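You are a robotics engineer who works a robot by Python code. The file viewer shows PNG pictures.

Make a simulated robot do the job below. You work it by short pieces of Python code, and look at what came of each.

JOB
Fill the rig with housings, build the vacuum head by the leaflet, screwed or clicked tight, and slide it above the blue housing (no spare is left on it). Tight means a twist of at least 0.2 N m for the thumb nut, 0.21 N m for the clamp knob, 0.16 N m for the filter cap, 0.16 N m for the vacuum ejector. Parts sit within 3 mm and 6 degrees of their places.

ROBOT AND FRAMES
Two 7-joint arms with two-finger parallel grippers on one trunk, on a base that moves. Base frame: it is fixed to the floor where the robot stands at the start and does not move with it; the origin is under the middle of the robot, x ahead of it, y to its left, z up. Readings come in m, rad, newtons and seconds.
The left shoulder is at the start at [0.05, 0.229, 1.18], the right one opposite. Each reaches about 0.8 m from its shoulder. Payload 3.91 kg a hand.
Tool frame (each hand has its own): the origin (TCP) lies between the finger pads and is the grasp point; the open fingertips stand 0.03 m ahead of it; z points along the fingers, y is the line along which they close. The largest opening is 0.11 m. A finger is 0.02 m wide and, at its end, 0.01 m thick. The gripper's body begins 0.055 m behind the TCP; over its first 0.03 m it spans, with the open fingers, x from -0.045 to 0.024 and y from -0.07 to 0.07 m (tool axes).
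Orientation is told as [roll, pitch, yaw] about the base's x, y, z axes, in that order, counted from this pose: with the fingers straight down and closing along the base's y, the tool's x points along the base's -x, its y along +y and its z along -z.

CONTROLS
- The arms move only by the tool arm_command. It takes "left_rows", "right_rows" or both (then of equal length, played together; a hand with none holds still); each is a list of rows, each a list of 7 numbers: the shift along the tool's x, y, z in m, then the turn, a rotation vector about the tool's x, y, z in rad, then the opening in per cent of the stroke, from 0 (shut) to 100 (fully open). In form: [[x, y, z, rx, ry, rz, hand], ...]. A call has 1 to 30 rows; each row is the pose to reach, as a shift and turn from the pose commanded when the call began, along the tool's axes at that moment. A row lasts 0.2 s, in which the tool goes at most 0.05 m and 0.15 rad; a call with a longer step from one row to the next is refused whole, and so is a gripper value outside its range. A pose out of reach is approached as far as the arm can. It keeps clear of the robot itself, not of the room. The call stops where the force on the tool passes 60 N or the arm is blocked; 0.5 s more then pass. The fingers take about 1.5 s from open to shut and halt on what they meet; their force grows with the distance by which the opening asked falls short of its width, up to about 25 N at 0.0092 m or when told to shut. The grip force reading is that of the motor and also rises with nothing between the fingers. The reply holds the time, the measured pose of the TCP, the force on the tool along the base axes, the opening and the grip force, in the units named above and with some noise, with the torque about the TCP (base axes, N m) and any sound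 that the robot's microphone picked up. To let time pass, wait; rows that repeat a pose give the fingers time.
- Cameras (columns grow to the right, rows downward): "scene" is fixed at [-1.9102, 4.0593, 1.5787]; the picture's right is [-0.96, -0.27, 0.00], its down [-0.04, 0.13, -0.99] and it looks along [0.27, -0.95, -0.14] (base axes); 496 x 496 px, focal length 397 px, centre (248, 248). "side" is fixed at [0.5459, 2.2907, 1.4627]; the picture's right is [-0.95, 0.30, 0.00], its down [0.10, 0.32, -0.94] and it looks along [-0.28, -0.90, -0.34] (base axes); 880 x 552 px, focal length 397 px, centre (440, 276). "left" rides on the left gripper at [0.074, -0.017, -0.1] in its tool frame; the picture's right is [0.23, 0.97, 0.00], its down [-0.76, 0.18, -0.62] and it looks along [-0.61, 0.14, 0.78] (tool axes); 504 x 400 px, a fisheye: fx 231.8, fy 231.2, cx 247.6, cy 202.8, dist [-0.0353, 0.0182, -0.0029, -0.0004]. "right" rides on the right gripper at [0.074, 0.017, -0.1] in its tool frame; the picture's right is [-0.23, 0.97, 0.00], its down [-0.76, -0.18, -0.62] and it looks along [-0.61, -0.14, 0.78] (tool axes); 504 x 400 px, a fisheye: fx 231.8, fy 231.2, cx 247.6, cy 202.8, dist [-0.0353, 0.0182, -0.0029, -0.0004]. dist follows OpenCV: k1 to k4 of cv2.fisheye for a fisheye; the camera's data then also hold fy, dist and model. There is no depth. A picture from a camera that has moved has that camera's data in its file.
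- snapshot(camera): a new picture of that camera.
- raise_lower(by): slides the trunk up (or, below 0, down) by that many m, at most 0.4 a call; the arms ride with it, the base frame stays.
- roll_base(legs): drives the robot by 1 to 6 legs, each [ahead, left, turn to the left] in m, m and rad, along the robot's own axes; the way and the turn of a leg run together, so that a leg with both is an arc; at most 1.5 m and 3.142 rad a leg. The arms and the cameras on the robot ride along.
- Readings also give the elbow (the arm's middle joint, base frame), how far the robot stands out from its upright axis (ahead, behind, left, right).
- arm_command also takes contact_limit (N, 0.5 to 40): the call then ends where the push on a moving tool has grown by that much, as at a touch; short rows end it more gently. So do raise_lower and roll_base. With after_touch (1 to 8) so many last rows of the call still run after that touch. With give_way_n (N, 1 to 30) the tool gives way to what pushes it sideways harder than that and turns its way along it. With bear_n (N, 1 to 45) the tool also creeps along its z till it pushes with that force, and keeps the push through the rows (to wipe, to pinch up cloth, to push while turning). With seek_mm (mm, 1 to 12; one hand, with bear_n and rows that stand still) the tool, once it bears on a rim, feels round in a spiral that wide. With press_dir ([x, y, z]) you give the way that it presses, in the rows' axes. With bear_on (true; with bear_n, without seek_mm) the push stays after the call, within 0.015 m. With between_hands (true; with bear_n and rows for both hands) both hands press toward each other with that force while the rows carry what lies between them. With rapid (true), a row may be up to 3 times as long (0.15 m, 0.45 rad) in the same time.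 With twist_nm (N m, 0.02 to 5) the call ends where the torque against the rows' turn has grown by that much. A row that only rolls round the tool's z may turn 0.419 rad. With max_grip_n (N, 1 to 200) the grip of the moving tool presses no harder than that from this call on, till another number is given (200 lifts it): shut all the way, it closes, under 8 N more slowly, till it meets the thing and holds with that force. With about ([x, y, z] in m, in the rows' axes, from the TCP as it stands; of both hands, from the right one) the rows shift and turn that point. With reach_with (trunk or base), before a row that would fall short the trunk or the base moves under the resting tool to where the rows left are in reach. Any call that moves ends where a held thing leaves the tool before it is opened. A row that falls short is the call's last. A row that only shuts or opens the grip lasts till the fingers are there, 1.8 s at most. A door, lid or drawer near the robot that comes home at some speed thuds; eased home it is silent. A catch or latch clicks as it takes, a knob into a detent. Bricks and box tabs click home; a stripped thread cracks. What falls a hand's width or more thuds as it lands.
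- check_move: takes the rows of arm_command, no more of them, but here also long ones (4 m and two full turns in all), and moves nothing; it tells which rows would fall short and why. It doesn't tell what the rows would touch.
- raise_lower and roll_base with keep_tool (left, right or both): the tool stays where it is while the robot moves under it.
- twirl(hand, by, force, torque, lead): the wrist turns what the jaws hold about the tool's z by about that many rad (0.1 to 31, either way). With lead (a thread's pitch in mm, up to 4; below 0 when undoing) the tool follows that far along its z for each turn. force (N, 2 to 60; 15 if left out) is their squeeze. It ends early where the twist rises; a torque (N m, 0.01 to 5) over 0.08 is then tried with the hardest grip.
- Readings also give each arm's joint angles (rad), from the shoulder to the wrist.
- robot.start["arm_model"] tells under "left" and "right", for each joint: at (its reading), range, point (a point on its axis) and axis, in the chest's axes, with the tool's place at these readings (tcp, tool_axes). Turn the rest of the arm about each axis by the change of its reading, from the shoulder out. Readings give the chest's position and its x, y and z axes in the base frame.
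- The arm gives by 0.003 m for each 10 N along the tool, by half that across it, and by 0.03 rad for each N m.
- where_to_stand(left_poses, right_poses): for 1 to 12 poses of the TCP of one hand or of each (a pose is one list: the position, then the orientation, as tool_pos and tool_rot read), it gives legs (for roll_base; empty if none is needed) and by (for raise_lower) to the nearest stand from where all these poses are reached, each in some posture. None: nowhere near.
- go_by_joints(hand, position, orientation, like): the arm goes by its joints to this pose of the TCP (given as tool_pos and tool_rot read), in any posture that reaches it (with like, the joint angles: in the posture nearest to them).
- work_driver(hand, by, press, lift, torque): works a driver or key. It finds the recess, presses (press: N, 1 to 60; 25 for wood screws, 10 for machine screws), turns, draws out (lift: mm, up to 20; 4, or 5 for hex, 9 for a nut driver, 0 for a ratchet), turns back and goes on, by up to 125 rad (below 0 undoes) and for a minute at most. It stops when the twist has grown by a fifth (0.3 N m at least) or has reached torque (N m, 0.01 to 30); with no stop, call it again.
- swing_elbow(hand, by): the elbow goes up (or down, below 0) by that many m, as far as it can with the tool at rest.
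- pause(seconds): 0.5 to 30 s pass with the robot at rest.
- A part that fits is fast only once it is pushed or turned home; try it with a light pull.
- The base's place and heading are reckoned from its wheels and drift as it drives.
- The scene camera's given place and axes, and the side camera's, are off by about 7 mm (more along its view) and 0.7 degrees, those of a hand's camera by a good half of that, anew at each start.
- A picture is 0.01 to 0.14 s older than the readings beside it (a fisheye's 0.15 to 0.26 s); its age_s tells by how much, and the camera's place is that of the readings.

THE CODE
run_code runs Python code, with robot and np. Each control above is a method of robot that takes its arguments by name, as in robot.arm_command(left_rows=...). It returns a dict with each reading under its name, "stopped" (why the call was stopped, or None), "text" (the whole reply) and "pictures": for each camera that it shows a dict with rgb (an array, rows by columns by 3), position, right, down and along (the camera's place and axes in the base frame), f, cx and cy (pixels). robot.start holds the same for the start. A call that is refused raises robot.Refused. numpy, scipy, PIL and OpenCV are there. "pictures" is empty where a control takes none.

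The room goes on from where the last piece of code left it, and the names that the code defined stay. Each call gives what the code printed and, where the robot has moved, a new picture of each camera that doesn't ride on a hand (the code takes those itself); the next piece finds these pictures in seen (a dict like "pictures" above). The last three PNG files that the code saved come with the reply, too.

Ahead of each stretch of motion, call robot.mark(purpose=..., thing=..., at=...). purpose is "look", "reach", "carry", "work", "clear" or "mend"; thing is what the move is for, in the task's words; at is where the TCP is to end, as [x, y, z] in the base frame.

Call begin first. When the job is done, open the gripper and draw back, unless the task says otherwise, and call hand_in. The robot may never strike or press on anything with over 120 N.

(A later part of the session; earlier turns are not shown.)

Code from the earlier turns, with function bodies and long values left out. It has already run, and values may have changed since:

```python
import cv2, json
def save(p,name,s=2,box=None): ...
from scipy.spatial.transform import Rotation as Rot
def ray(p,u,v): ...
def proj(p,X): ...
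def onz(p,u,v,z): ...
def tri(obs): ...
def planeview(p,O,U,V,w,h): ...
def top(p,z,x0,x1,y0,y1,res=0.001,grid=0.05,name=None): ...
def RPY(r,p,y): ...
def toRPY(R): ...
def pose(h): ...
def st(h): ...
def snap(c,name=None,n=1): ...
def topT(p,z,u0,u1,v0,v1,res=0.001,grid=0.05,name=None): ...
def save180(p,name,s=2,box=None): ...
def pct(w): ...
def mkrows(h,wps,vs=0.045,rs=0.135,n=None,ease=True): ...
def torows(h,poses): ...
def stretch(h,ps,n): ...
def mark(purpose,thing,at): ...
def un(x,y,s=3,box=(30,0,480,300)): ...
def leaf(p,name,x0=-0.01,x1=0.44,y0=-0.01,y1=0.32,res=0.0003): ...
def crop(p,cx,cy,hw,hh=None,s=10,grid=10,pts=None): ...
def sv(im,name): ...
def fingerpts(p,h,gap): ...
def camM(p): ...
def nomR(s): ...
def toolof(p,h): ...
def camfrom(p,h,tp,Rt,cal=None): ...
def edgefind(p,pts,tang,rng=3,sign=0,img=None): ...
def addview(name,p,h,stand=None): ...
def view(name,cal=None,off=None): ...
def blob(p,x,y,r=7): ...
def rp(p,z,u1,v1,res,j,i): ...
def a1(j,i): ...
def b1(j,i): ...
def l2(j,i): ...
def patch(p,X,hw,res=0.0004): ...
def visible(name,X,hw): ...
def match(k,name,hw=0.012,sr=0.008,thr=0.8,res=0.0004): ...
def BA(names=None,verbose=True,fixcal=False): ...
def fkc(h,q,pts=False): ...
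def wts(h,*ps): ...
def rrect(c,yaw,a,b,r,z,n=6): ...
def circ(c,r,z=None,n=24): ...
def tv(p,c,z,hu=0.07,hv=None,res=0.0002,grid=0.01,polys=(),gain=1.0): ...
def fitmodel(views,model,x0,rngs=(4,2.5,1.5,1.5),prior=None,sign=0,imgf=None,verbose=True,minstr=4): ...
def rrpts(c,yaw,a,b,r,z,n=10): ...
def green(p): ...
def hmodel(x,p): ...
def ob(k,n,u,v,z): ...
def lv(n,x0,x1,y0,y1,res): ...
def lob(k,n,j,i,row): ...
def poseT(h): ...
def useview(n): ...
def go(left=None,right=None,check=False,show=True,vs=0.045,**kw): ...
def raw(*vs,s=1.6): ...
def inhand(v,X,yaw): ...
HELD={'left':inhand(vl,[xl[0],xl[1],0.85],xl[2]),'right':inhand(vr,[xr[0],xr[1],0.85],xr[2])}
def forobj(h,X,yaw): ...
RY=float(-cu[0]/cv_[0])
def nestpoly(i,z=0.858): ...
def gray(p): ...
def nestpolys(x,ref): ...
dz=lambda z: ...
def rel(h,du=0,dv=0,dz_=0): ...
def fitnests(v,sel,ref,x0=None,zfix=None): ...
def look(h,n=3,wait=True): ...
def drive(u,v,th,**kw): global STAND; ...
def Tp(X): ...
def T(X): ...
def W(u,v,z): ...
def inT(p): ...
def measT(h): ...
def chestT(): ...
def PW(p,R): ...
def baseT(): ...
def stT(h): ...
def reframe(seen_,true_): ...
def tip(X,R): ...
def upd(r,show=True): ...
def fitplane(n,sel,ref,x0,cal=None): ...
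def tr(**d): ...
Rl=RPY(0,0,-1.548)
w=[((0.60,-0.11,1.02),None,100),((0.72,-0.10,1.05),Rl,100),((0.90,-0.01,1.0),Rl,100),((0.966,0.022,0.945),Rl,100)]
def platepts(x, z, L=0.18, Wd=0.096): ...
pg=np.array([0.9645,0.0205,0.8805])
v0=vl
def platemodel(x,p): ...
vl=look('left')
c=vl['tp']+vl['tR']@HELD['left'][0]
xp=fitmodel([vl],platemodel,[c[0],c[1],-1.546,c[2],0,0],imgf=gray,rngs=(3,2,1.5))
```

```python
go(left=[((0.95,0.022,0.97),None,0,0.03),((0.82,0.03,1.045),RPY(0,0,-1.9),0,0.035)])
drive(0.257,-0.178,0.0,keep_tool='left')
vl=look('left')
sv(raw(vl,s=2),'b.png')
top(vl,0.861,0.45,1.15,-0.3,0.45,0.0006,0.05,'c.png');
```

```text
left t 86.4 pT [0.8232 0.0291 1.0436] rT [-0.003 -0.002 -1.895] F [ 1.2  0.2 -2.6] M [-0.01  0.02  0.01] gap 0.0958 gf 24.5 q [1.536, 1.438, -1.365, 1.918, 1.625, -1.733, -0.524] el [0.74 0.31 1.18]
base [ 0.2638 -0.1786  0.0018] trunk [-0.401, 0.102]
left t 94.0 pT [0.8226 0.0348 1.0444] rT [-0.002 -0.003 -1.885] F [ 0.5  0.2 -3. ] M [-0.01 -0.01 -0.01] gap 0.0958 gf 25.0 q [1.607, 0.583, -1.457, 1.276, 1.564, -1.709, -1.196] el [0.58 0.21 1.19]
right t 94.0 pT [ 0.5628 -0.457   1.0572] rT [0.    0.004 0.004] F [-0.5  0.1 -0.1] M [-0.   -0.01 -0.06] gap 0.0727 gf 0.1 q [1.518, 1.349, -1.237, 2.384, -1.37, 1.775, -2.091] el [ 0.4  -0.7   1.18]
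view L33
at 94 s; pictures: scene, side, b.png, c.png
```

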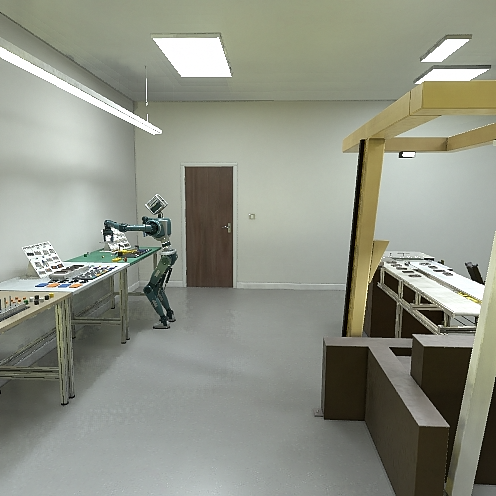

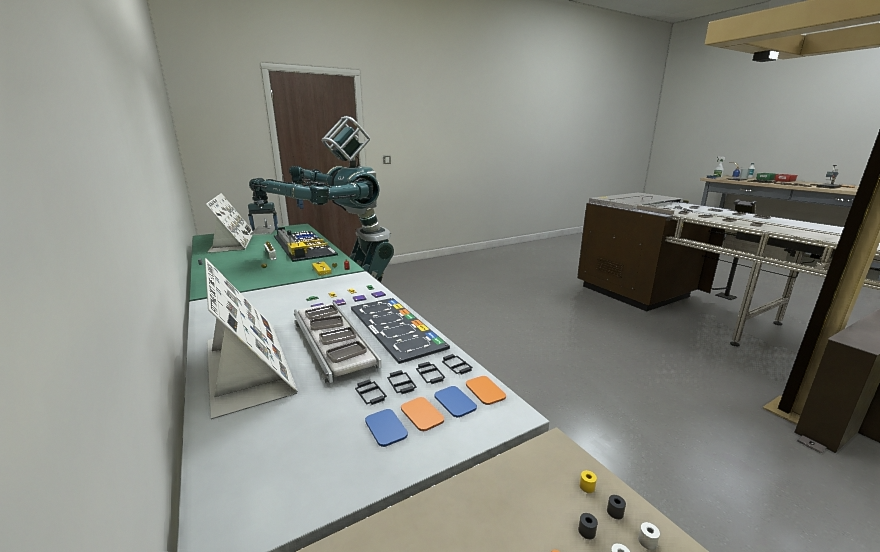

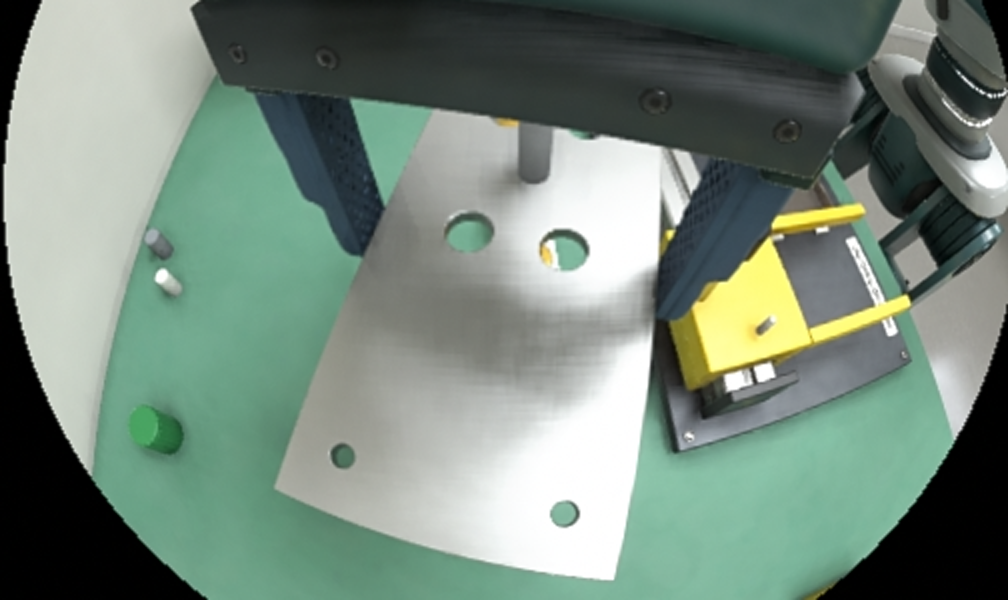

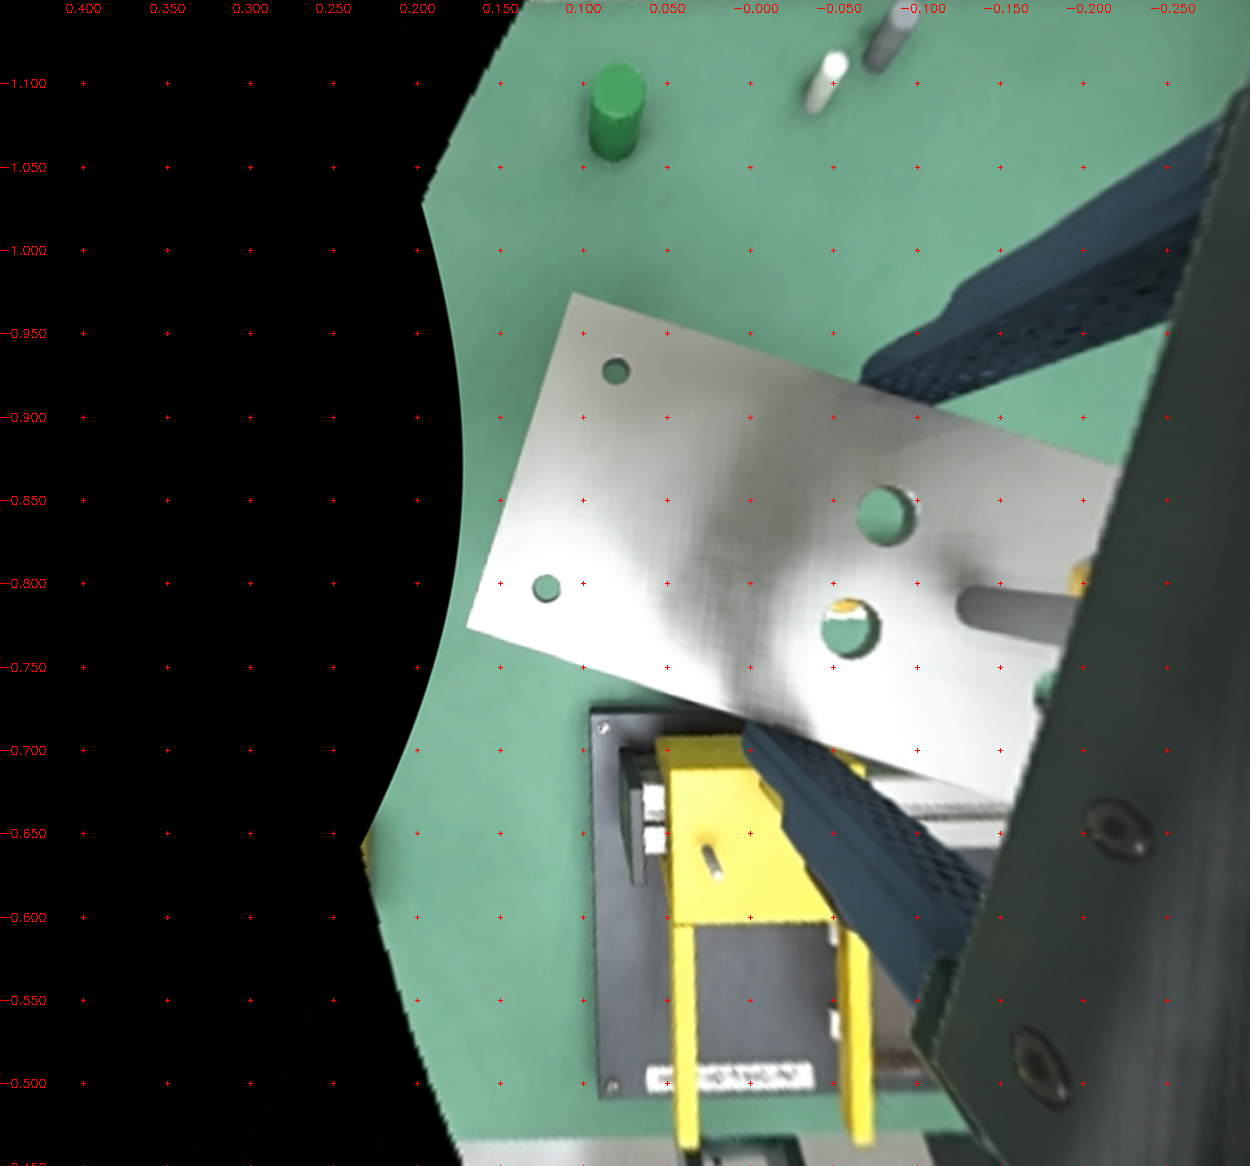

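```python
vr=look('right',wait=False)
sv(np.hstack([tv(vl,(0.725,0.09),0.86,0.025,res=0.000125),tv(vl,(0.493,0.09),0.86,0.025,res=0.000125),tv(vr,(0.4965,-0.51),0.86,0.025,res=0.000125)]),'a.png')
sv(np.hstack([tv(view('L1'),(0.725,0.09),0.86,0.025,res=0.000125),tv(view('L1'),(0.493,0.09),0.86,0.025,res=0.000125),tv(view('R16'),(0.4965,-0.51),0.86,0.025,res=0.000125)]),'b.png')
top(vr,0.872,0.45,0.85,-0.8,-0.0,0.0006,0.05,'c.png');
```

```text
view R34
at 94 s; pictures: a.png, b.png, c.png
```

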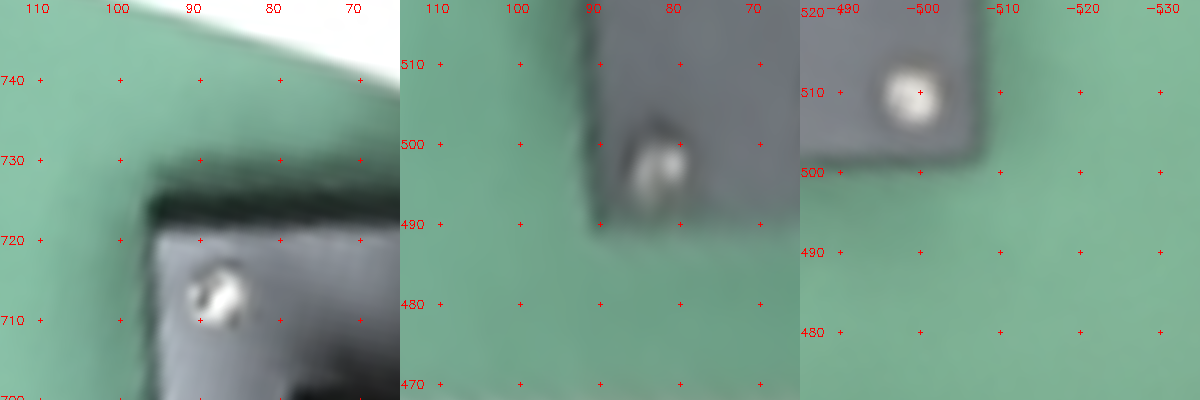

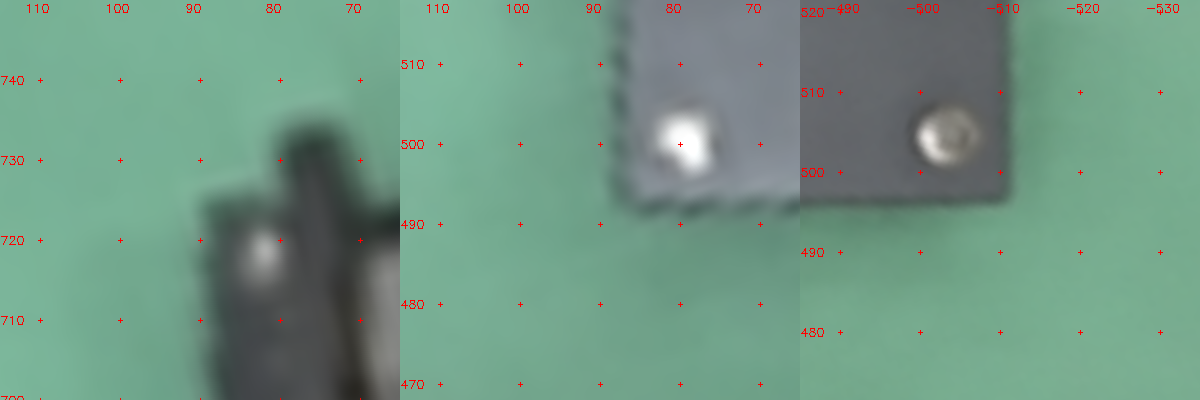

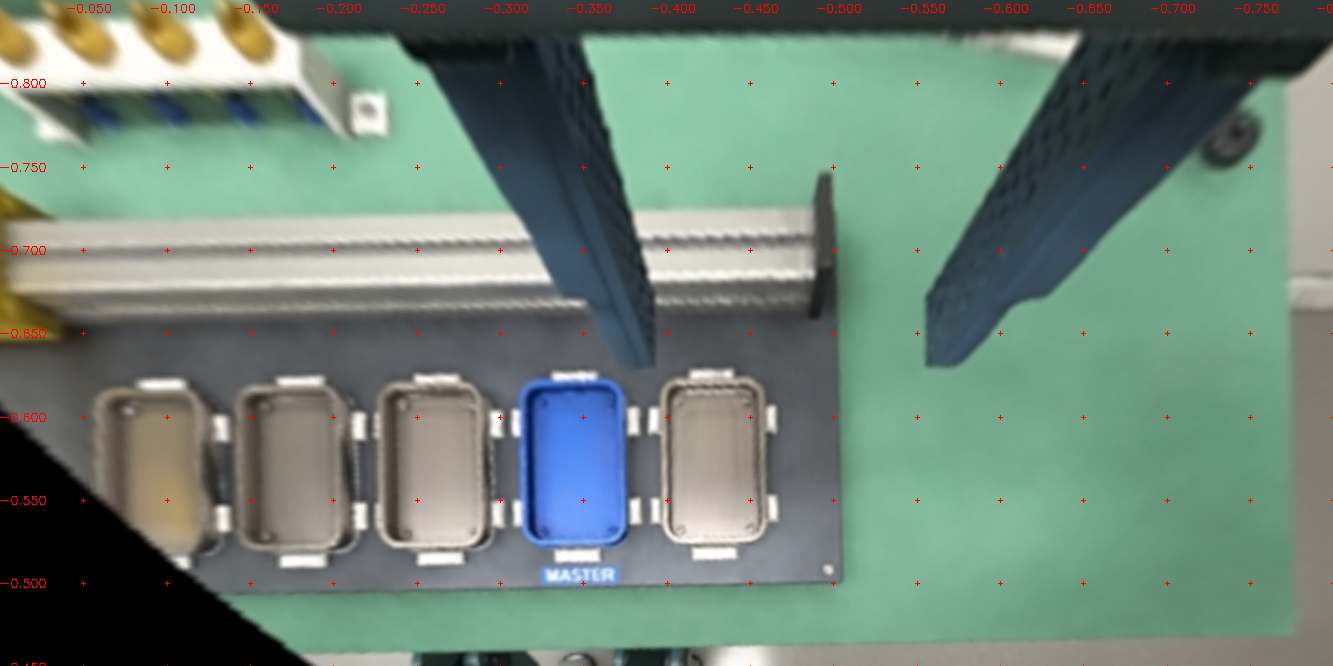

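```python
SCREWS={'BL':(0.7185,0.0815),'FL':(0.5005,0.0797),'FR':(0.5045,-0.5035)}
reframe([(0.713,0.088),(0.497,0.0825),(0.5095,-0.499)],list(SCREWS.values()))
vl=look('left',wait=False)
c=vl['tp']+vl['tR']@HELD['left'][0]; Rp=vl['tR']@HELD['left'][1]
xp=fitmodel([vl],platemodel,[c[0],c[1],np.arctan2(Rp[1,0],Rp[0,0]),c[2],0,0],imgf=gray,rngs=(3,2,1.5)); print(c)
pl,Rl=forobj('left',[0.608-0.024,0.0048,0.943],RY-np.pi); print(pl,toRPY(Rl))
w=[((0.71,0.02,1.055),RPY(0,0,-2.5),0,0.035),(pl+dz(0.075),Rl,0,0.035),(pl,Rl,0,0.025)]
go(left=w,check=True)
mark('carry','plate',pl+[0.024,0,-0.026])
go(left=w)
vl=look('left')
sv(raw(vl,s=2),'b.png')
sv(tv(vl,(0.68,0.005),0.931,0.05,0.08,res=0.000125),'a.png')
```

```text
reframe -0.016 [ 0.0013 -0.0046] res [[-0.001, -0.0004], [0.0009, -0.0006], [0.0001, 0.001]]
view L35
fit [ 0.8255  0.0289 -1.898   1.0165 -0.0014  0.0058] med res 0.26 113
[0.8256 0.029  1.0168]
[0.5815 0.0049 0.9702] [-0.0012  0.0035 -3.1413]
13 rows: every row is in reach
left t 97.5 pT [0.5816 0.0038 0.9698] rT [-0.001  0.001 -3.141] F [-0.1 -0.1 -2.7] M [-0.   -0.01 -0.01] gap 0.0958 gf 25.2 q [1.401, 0.969, -1.473, 2.356, 1.47, -1.609, -1.749] el [0.51 0.29 1.15]
view L36
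at 98 s; pictures: scene, side, b.png, a.png
```

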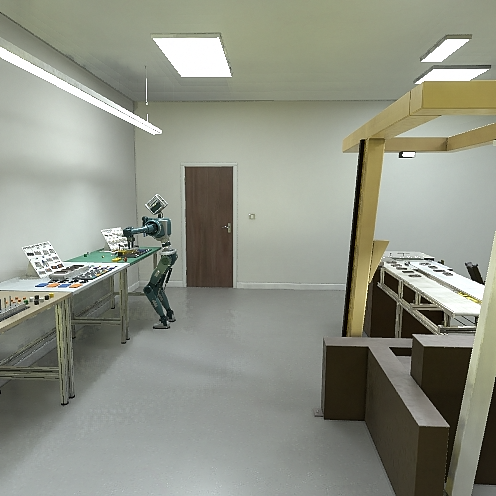

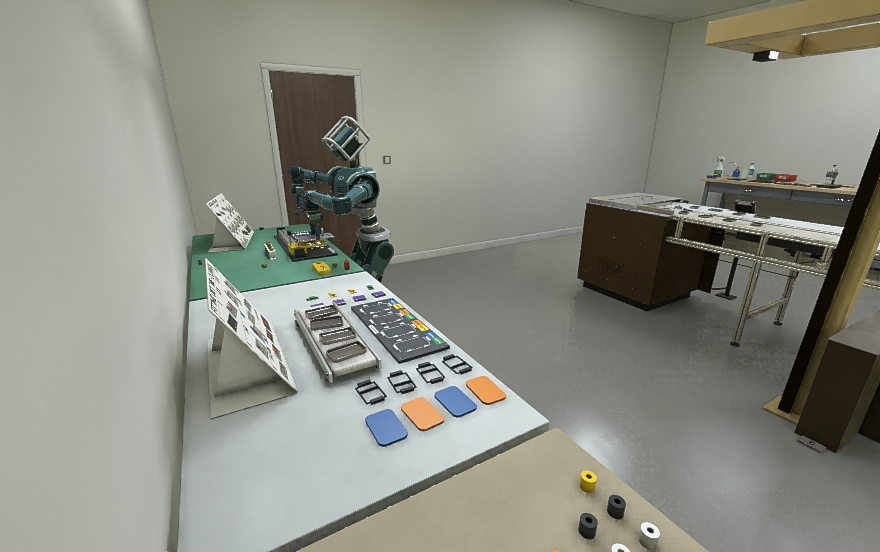

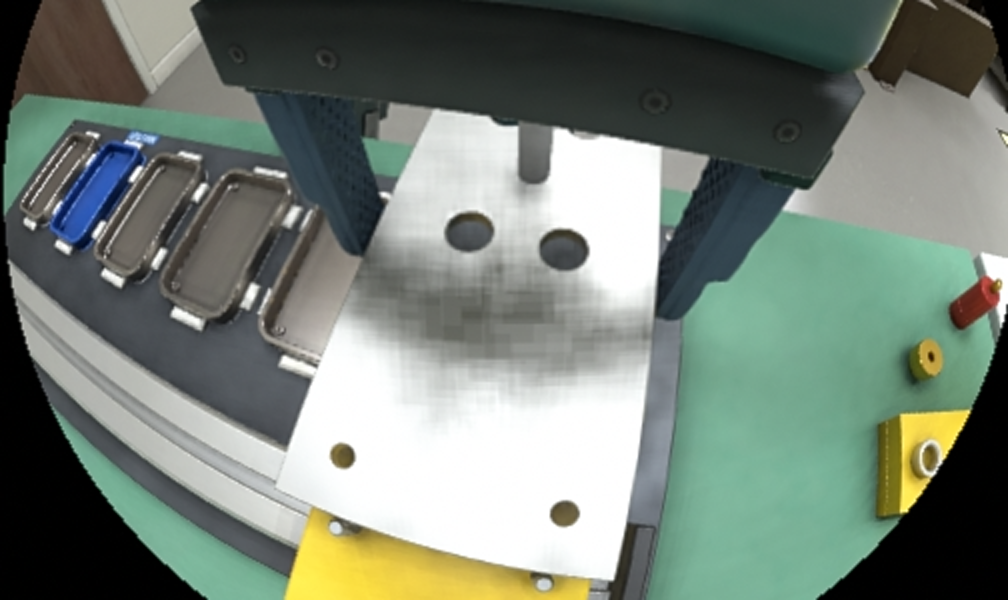

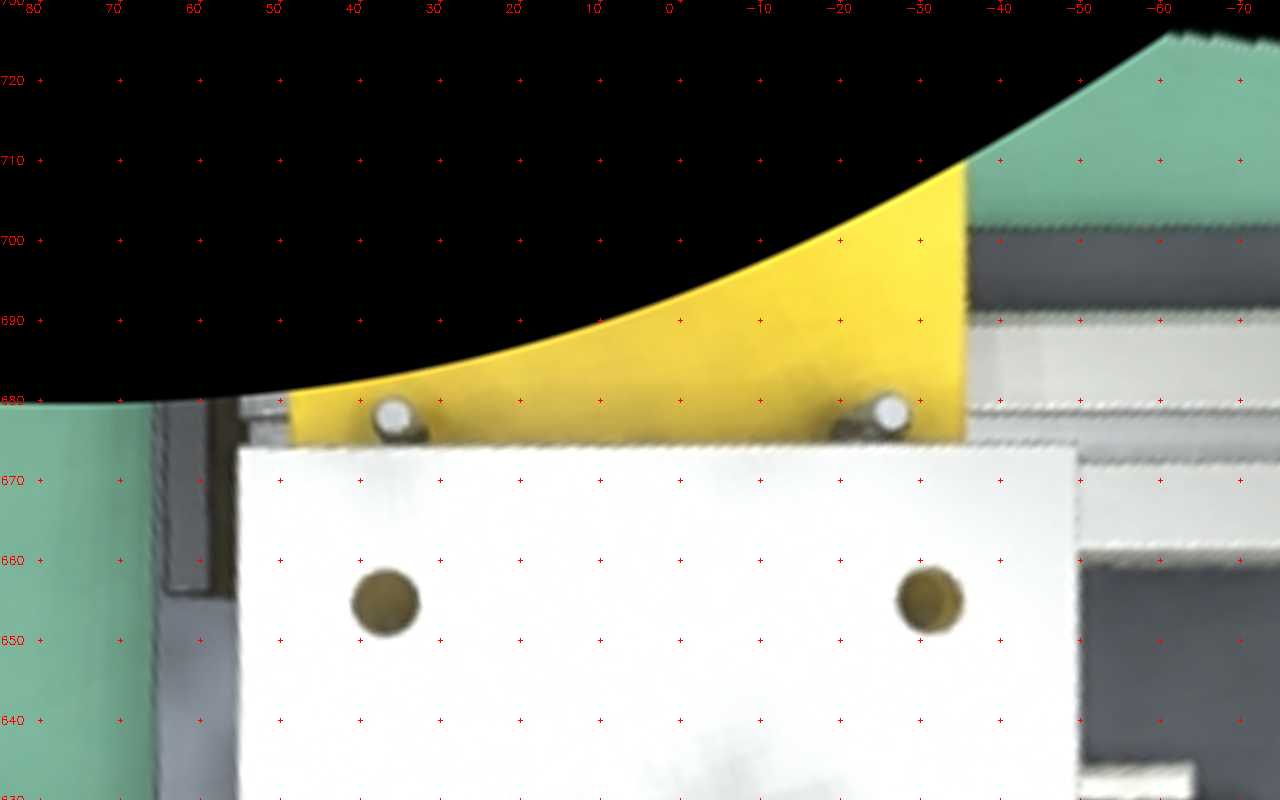

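```python
def rotz(a,R): return Rot.from_euler('z',a).as_matrix()@R
go(left=[(rel('left',0.0232,0.0002,-0.003),rotz(0.003,poseT('left')[1]),0,0.012)])
vl=look('left')
sv(tv(vl,(0.678,0.005),0.931,0.025,0.06,res=0.0001,grid=0.005),'a.png'); print(vl['tp'],vl['position'])
```

```text
left t 98.9 pT [0.6051 0.0047 0.9677] rT [-0.001  0.004 -3.139] F [ 0.  -0.7 -2.3] M [0.   0.01 0.  ] gap 0.0958 gf 24.9 q [1.431, 0.948, -1.499, 2.272, 1.477, -1.592, -1.805] el [0.52 0.29 1.15]
view L37
[0.6057 0.0044 0.9671] [0.6781 0.021  1.0689]
at 99 s; pictures: scene, side, a.png
```

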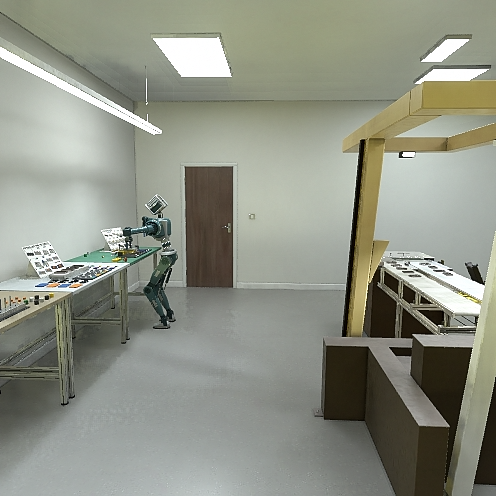

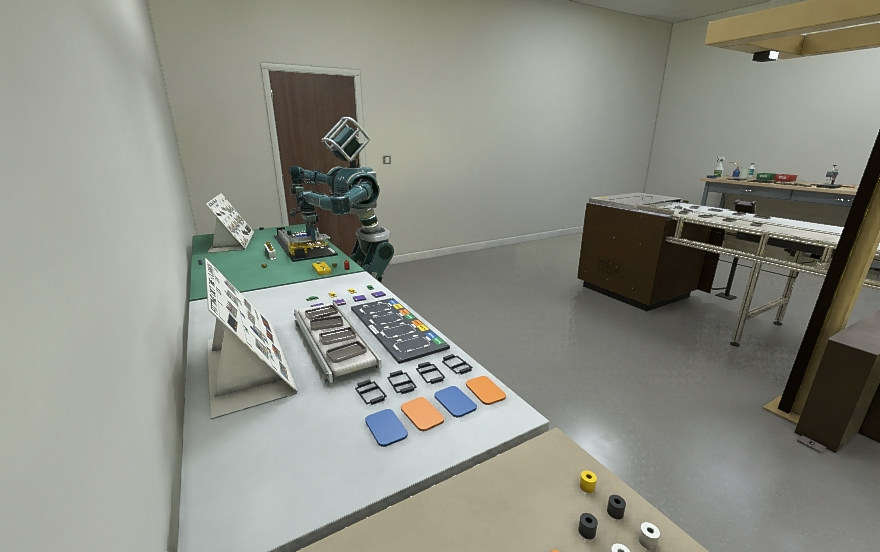

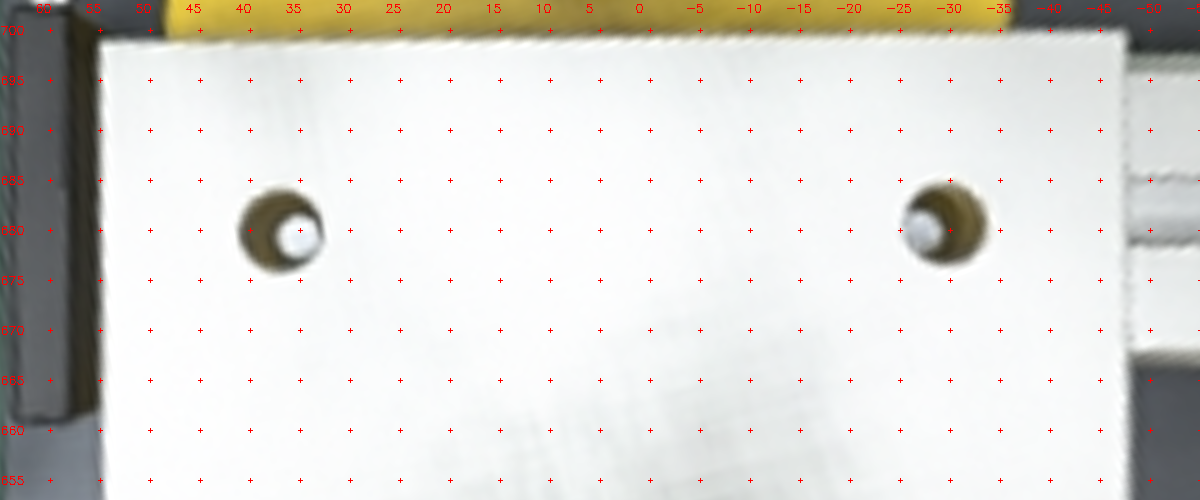

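```python
go(left=[(rel('left',-0.0005,-0.0006,-0.003),None,0),(rel('left',-0.0005,-0.0006,-0.028),None,0,0.004)],contact_limit=6)
vl=look('left',wait=False)
sv(tv(vl,(0.66,0.005),0.917,0.05,0.07,res=0.000125,grid=0.01),'a.png'); print(vl['tp'],vl['position'])
c=vl['tp']+vl['tR']@HELD['left'][0]; Rp=vl['tR']@HELD['left'][1]
xp=fitmodel([vl],platemodel,[c[0],c[1],np.arctan2(Rp[1,0],Rp[0,0]),c[2],0,0],imgf=gray,rngs=(3,2,1.5)); print(c)
```

```text
STOPPED: stopped in row 8 (left hand): the force on the tool changed by as much as was asked; the commanded pose now lies on the row's line, as far along as the tool got
left t 101.5 pT [0.606  0.0051 0.9454] rT [-0.001  0.004 -3.139] F [-0.6  0.5 -2.5] M [-0.02  0.06  0.02] gap 0.0958 gf 24.9 q [1.384, 0.946, -1.527, 2.262, 1.414, -1.559, -1.81] el [0.51 0.29 1.14]
view L38
[0.6047 0.0047 0.947 ] [0.677  0.0212 1.0489]
fit [ 0.6071  0.0046 -3.1341  0.9196 -0.003   0.0003] med res 0.18 114
[0.6072 0.0047 0.9198]
at 102 s; pictures: scene, side, a.png
```

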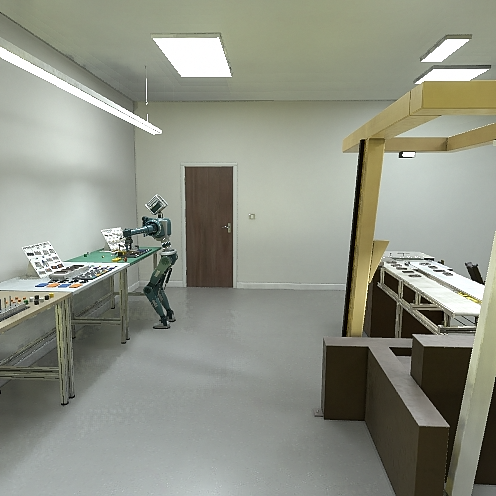

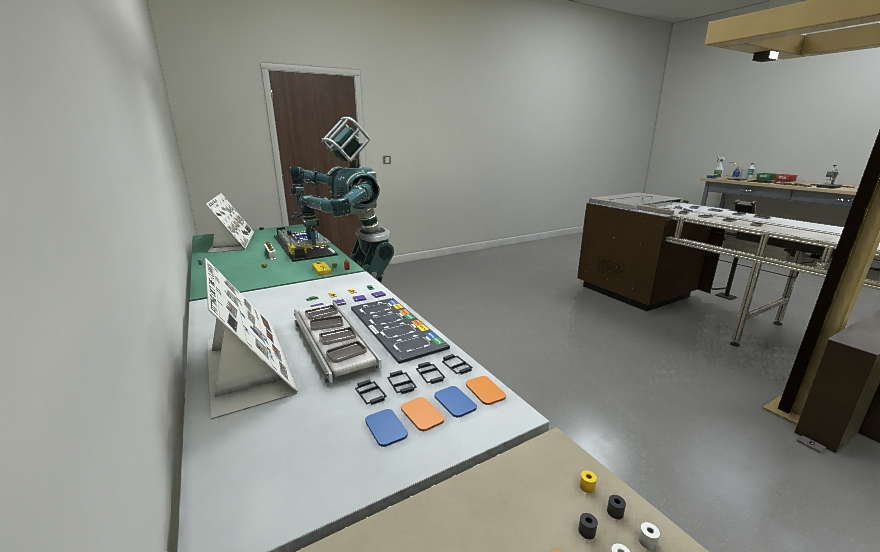

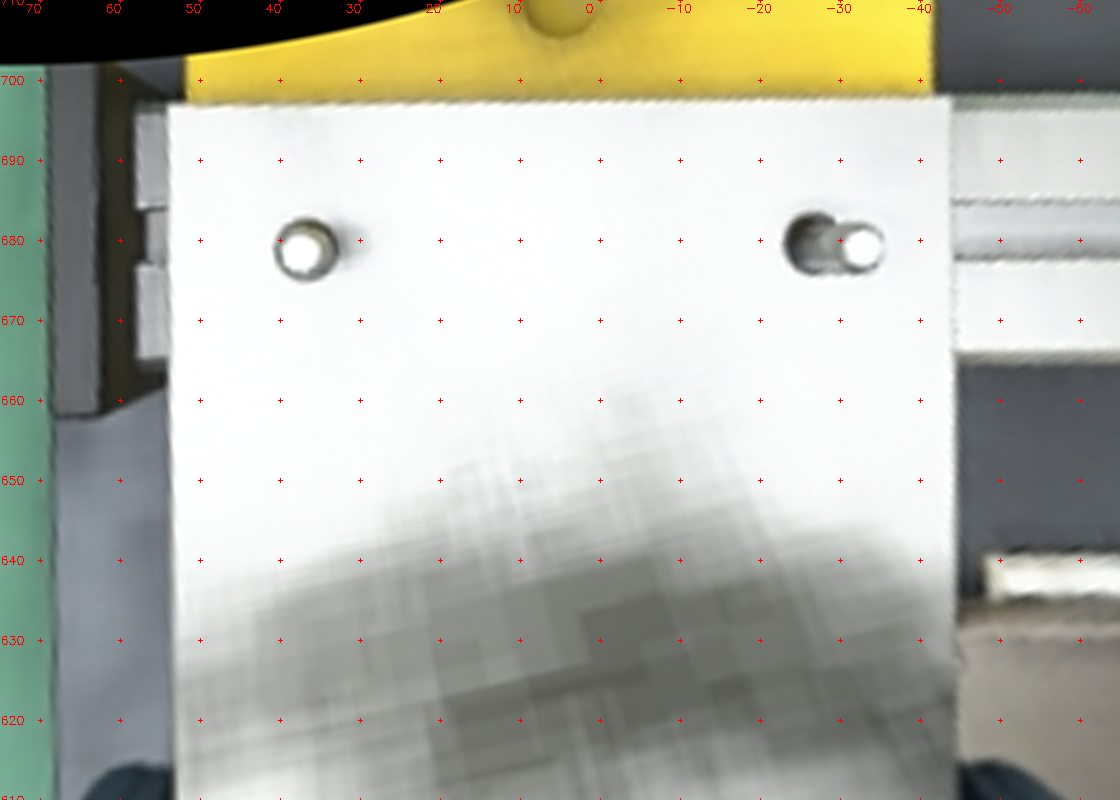

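```python
go(left=[(rel('left',0,0,-0.0015),None,0)],show=False)
mark('clear','plate',(0.606,0.005,1.03))
go(left=[(None,None,100)])
go(left=[(None,None,100),(rel('left',0,0,0.05),None,100,0.025)],show=False)
mark('reach','thumb nut',(0.56,0.272,0.882))
w=[((0.60,0.04,1.03),RPY(0,0,-2.9),90),((0.57,0.20,1.01),RPY(0,0,-1.9),55),((0.56,0.272,0.945),RPY(0,0,-1.571),45)]
go(left=w,check=True)
v=view('L29'); tp,tR=v['tp'],v['tR']
im=planeview(v,tp+tR@np.array([0.0093,0.09,-0.06]),tR@np.array([0,-0.0002,0]),tR@np.array([0,0,0.0002]),900,500).copy()
for y in range(-90,91,10):
    for z in range(-60,41,10): cv2.drawMarker(im,(int((90-y)/0.2),int((z+60)/0.2)),(255,0,0),cv2.MARKER_CROSS,4,1)
    cv2.putText(im,str(y),(int((90-y)/0.2)-10,495),0,0.4,(255,0,0),1)
for z in range(-60,41,10): cv2.putText(im,str(z),(440,int((z+60)/0.2)+4),0,0.4,(255,0,0),1)
sv(im,'a.png')
def sideview(p,c,hw=0.03,z0=-0.03,z1=0.03,res=0.000125,grid=0.005,polys=()):
    """vertical plane through c, facing the camera; labels in mm (sideways offset, height)"""
    c=np.array(c,float); d=c-p['position']; d[2]=0; d/=np.linalg.norm(d); r=np.array([d[1],-d[0],0])
    im=planeview(p,c-r*hw+dz(z1),r*res,dz(-res),int(2*hw/res),int((z1-z0)/res)).copy()
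    for z in np.arange(np.ceil((c[2]+z0)/grid)*grid,c[2]+z1,grid):
        i=int(round((c[2]+z1-z)/res)); cv2.putText(im,'%d'%round(z*1000),(0,i+4),0,0.4,(255,0,0),1)
        for y in np.arange(-np.floor(hw/grid)*grid,hw,grid): cv2.drawMarker(im,(int(round((y+hw)/res)),i),(255,0,0),cv2.MARKER_CROSS,4 if abs(y)>1e-6 else 8,1)
    return im
sv(np.hstack([sideview(view(n),(0.7113,0.0048,0.97),z0=-0.06,z1=0.04,res=0.00016) for n in('L19','L1','R1')]),'b.png')
```

```text
left t 103.0 pT [0.6058 0.0051 0.9454] rT [ 0.001  0.004 -3.139] F [ 0.2 -0.1 -0.2] M [-0.04  0.02 -0.01] gap 0.1097 gf 0.0 q [1.382, 0.946, -1.525, 2.264, 1.414, -1.557, -1.81] el [0.51 0.29 1.14]
13 rows: every row is in reach
at 104 s; pictures: scene, side, a.png, b.png
```

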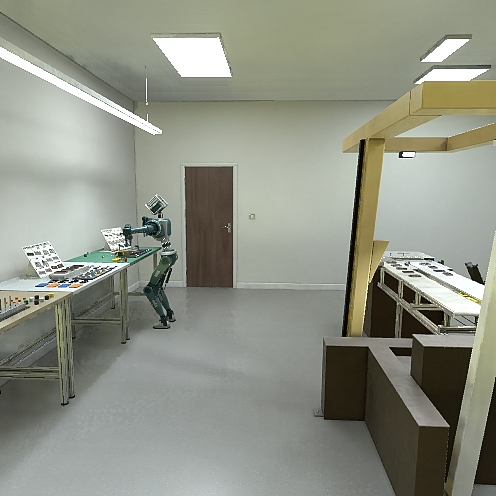

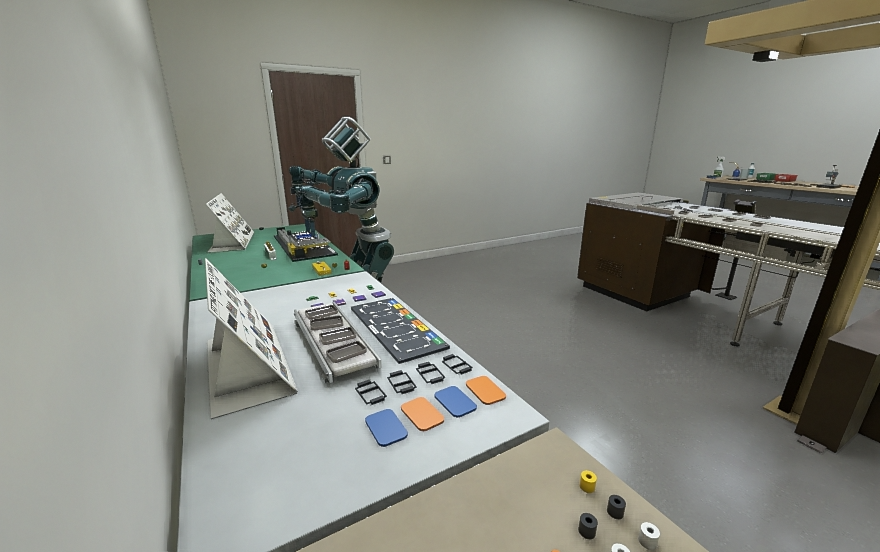

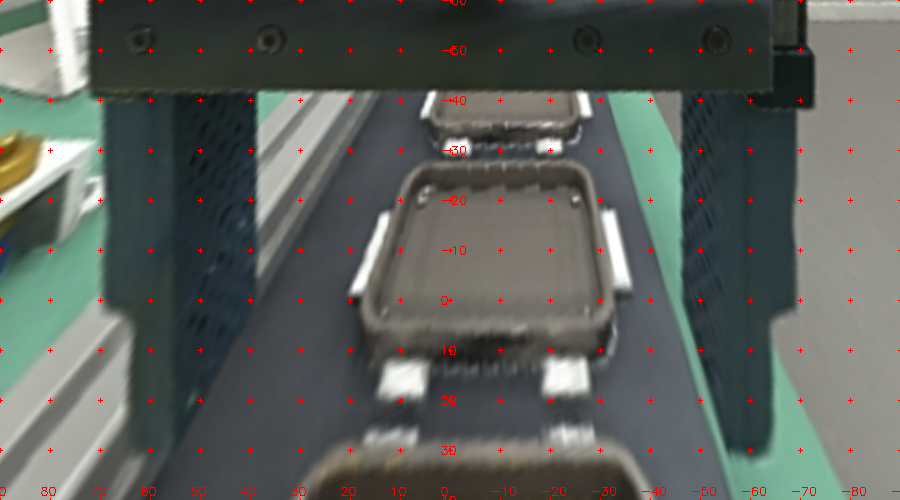

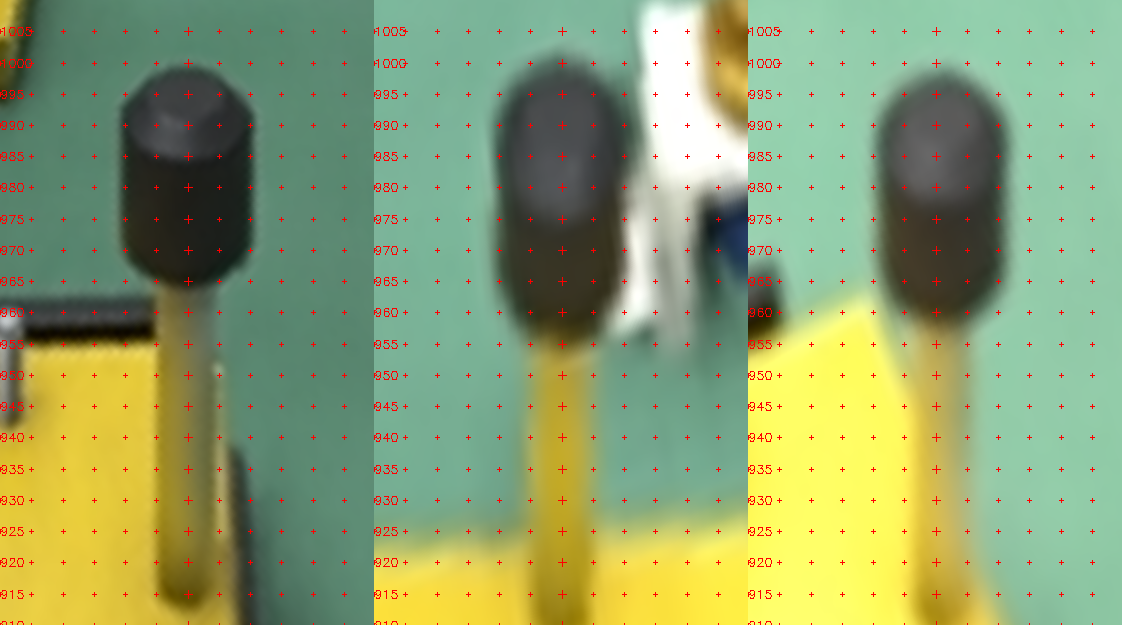

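```python
Rl=RPY(0,0,-2.1)
w=[((0.60,0.04,1.03),RPY(0,0,-2.95),90),((0.57,0.20,1.0),RPY(0,0,-2.3),60),((0.56,0.272,0.935),Rl,45)]
go(left=w)
vl=look('left')
sv(raw(vl,s=2),'b.png')
sv(np.hstack([tv(vl,(0.56,0.272),0.864,0.03,res=0.0001,grid=0.005),sideview(vl,(0.56,0.272,0.86),res=0.0001)]),'a.png')
sv(np.hstack([sideview(view(n),c,res=0.00012) for n,c in(('L36',(0.56,0.272,0.86)),('L20',(0.867,0.114,0.86)),('L31',(0.867,0.114,0.86)))]),'c.png')
```

```text
left t 106.6 pT [0.5606 0.2724 0.9335] rT [ 0.001 -0.002 -2.104] F [0.3 0.3 0. ] M [0.   0.   0.02] gap 0.0497 gf 0.0 q [1.295, 1.768, -1.517, 2.121, 1.506, -1.358, -1.731] el [0.28 0.36 1.19]
view L39
at 107 s; pictures: scene, side, b.png, a.png, c.png
```

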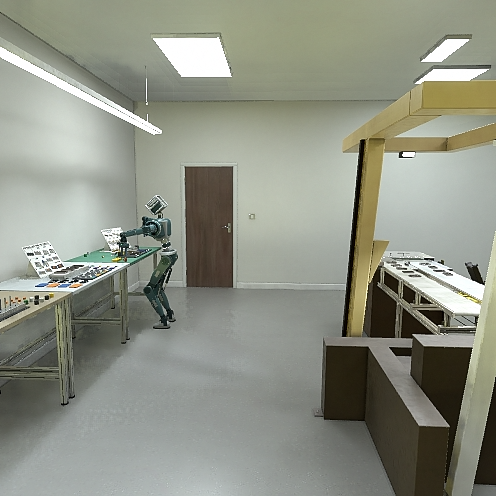

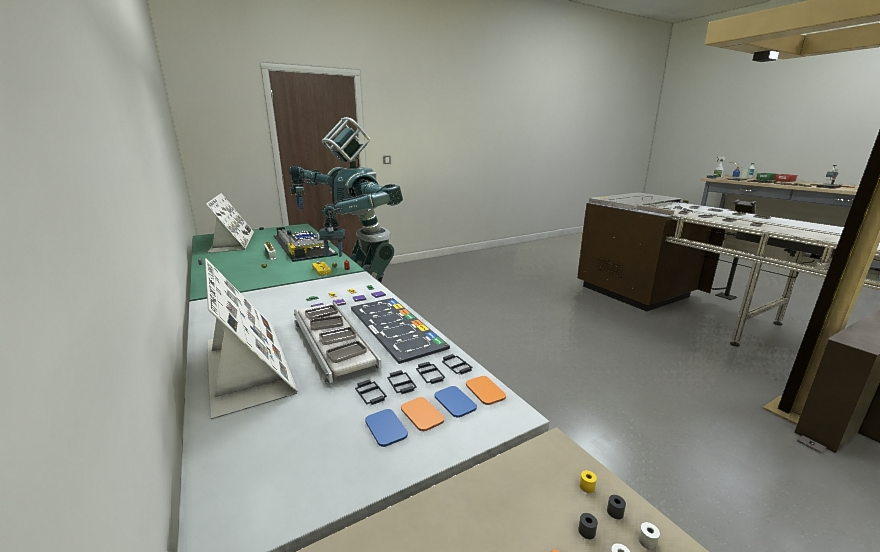

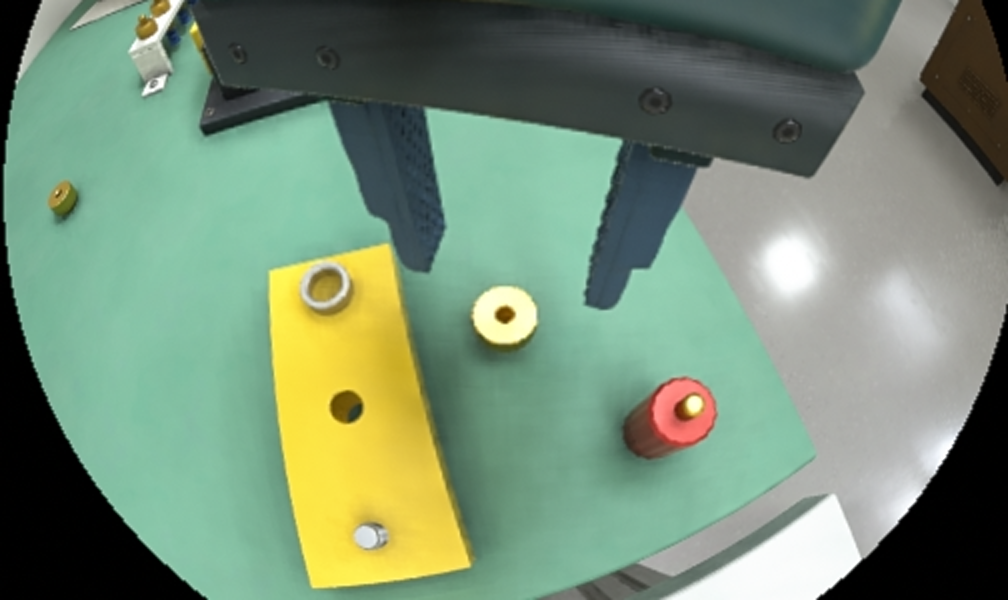

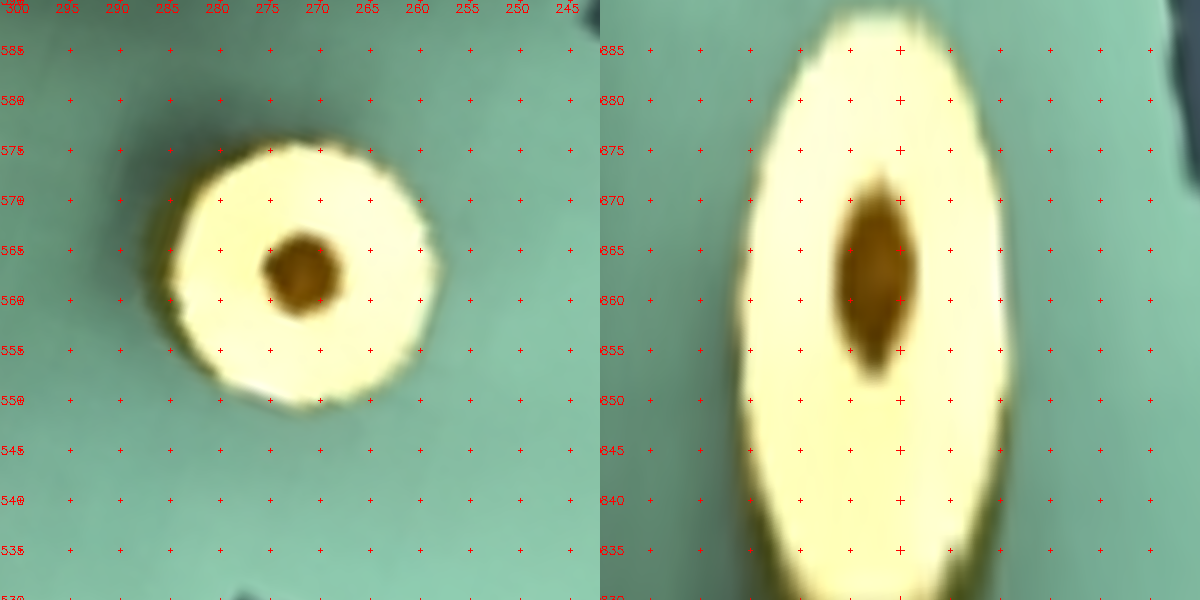

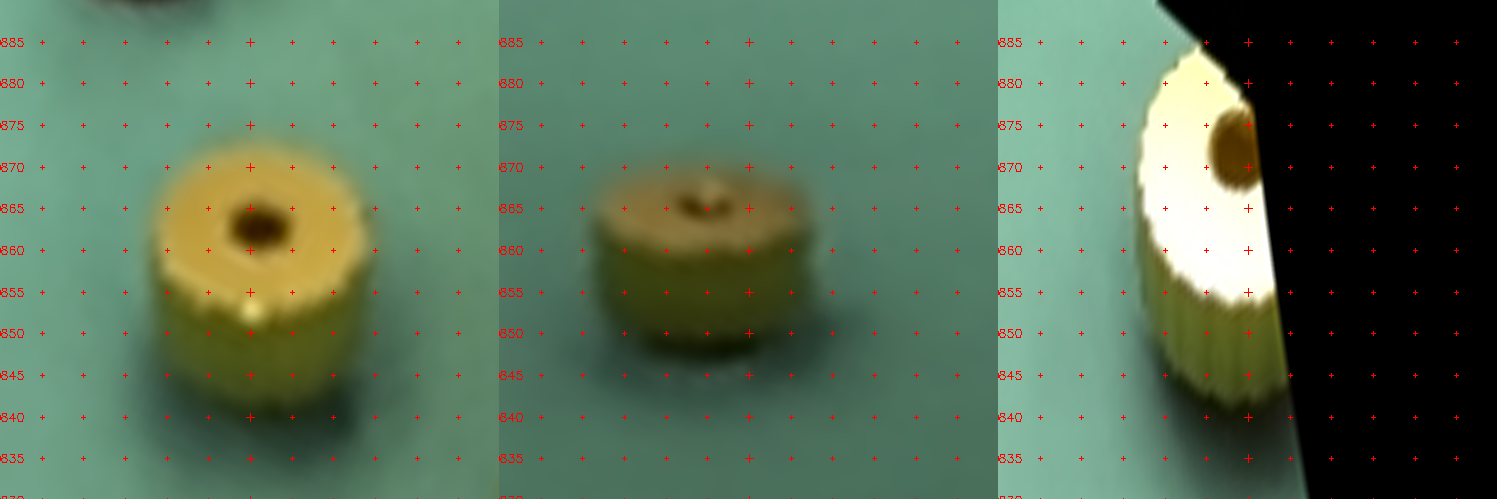

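```python
def circmodel(rs,arc=None):
    def model(x,p):
        t=np.linspace(0,2*np.pi,36,endpoint=False)
        if arc is not None:
            d=np.array(x[:2])-p['position'][:2]; t=np.arctan2(d[1],d[0])+np.linspace(-arc,arc,36)
        return np.vstack([np.c_[x[0]+r*x[3]*np.cos(t),x[1]+r*x[3]*np.sin(t),0*t+x[2]] for r in rs]),np.vstack([np.c_[-np.sin(t),np.cos(t),0*t] for r in rs])
    return model
pg=np.array([0.5627,0.2717,0.8825])
go(left=[(pg+dz(.02),Rl,42,0.02),(pg,Rl,38,0.01)],show=False)
go(left=[(None,None,0)],max_grip_n=20)
vl=look('left',wait=False)
xn=fitmodel([vl],circmodel([0.013]),[0.5627,0.2717,0.864,1],prior=[1,1,1e-5,1],rngs=(4,2,1.5)); print(vl['tp'])
sv(tv(vl,xn,0.864,0.03,res=0.0001,grid=0.005,polys=[circ(xn,0.013*xn[3]),xn[:3]]),'a.png')
print(vl['tR'].T@(xn[:3]-vl['tp']))
```

```text
left t 109.7 pT [0.5632 0.2698 0.8809] rT [-0.001 -0.004 -2.097] F [ 0.   0.6 -0.5] M [-0.02  0.02 -0.01] gap 0.024 gf 19.7 q [1.203, 1.705, -1.606, 2.073, 1.417, -1.199, -1.688] el [0.3  0.37 1.18]
view L40
fit [0.5634 0.2702 0.864  0.9705] med res 0.27 40
[0.5625 0.2689 0.8818]
[0.0016 0.0001 0.0178]
at 110 s; pictures: scene, side, a.png
```

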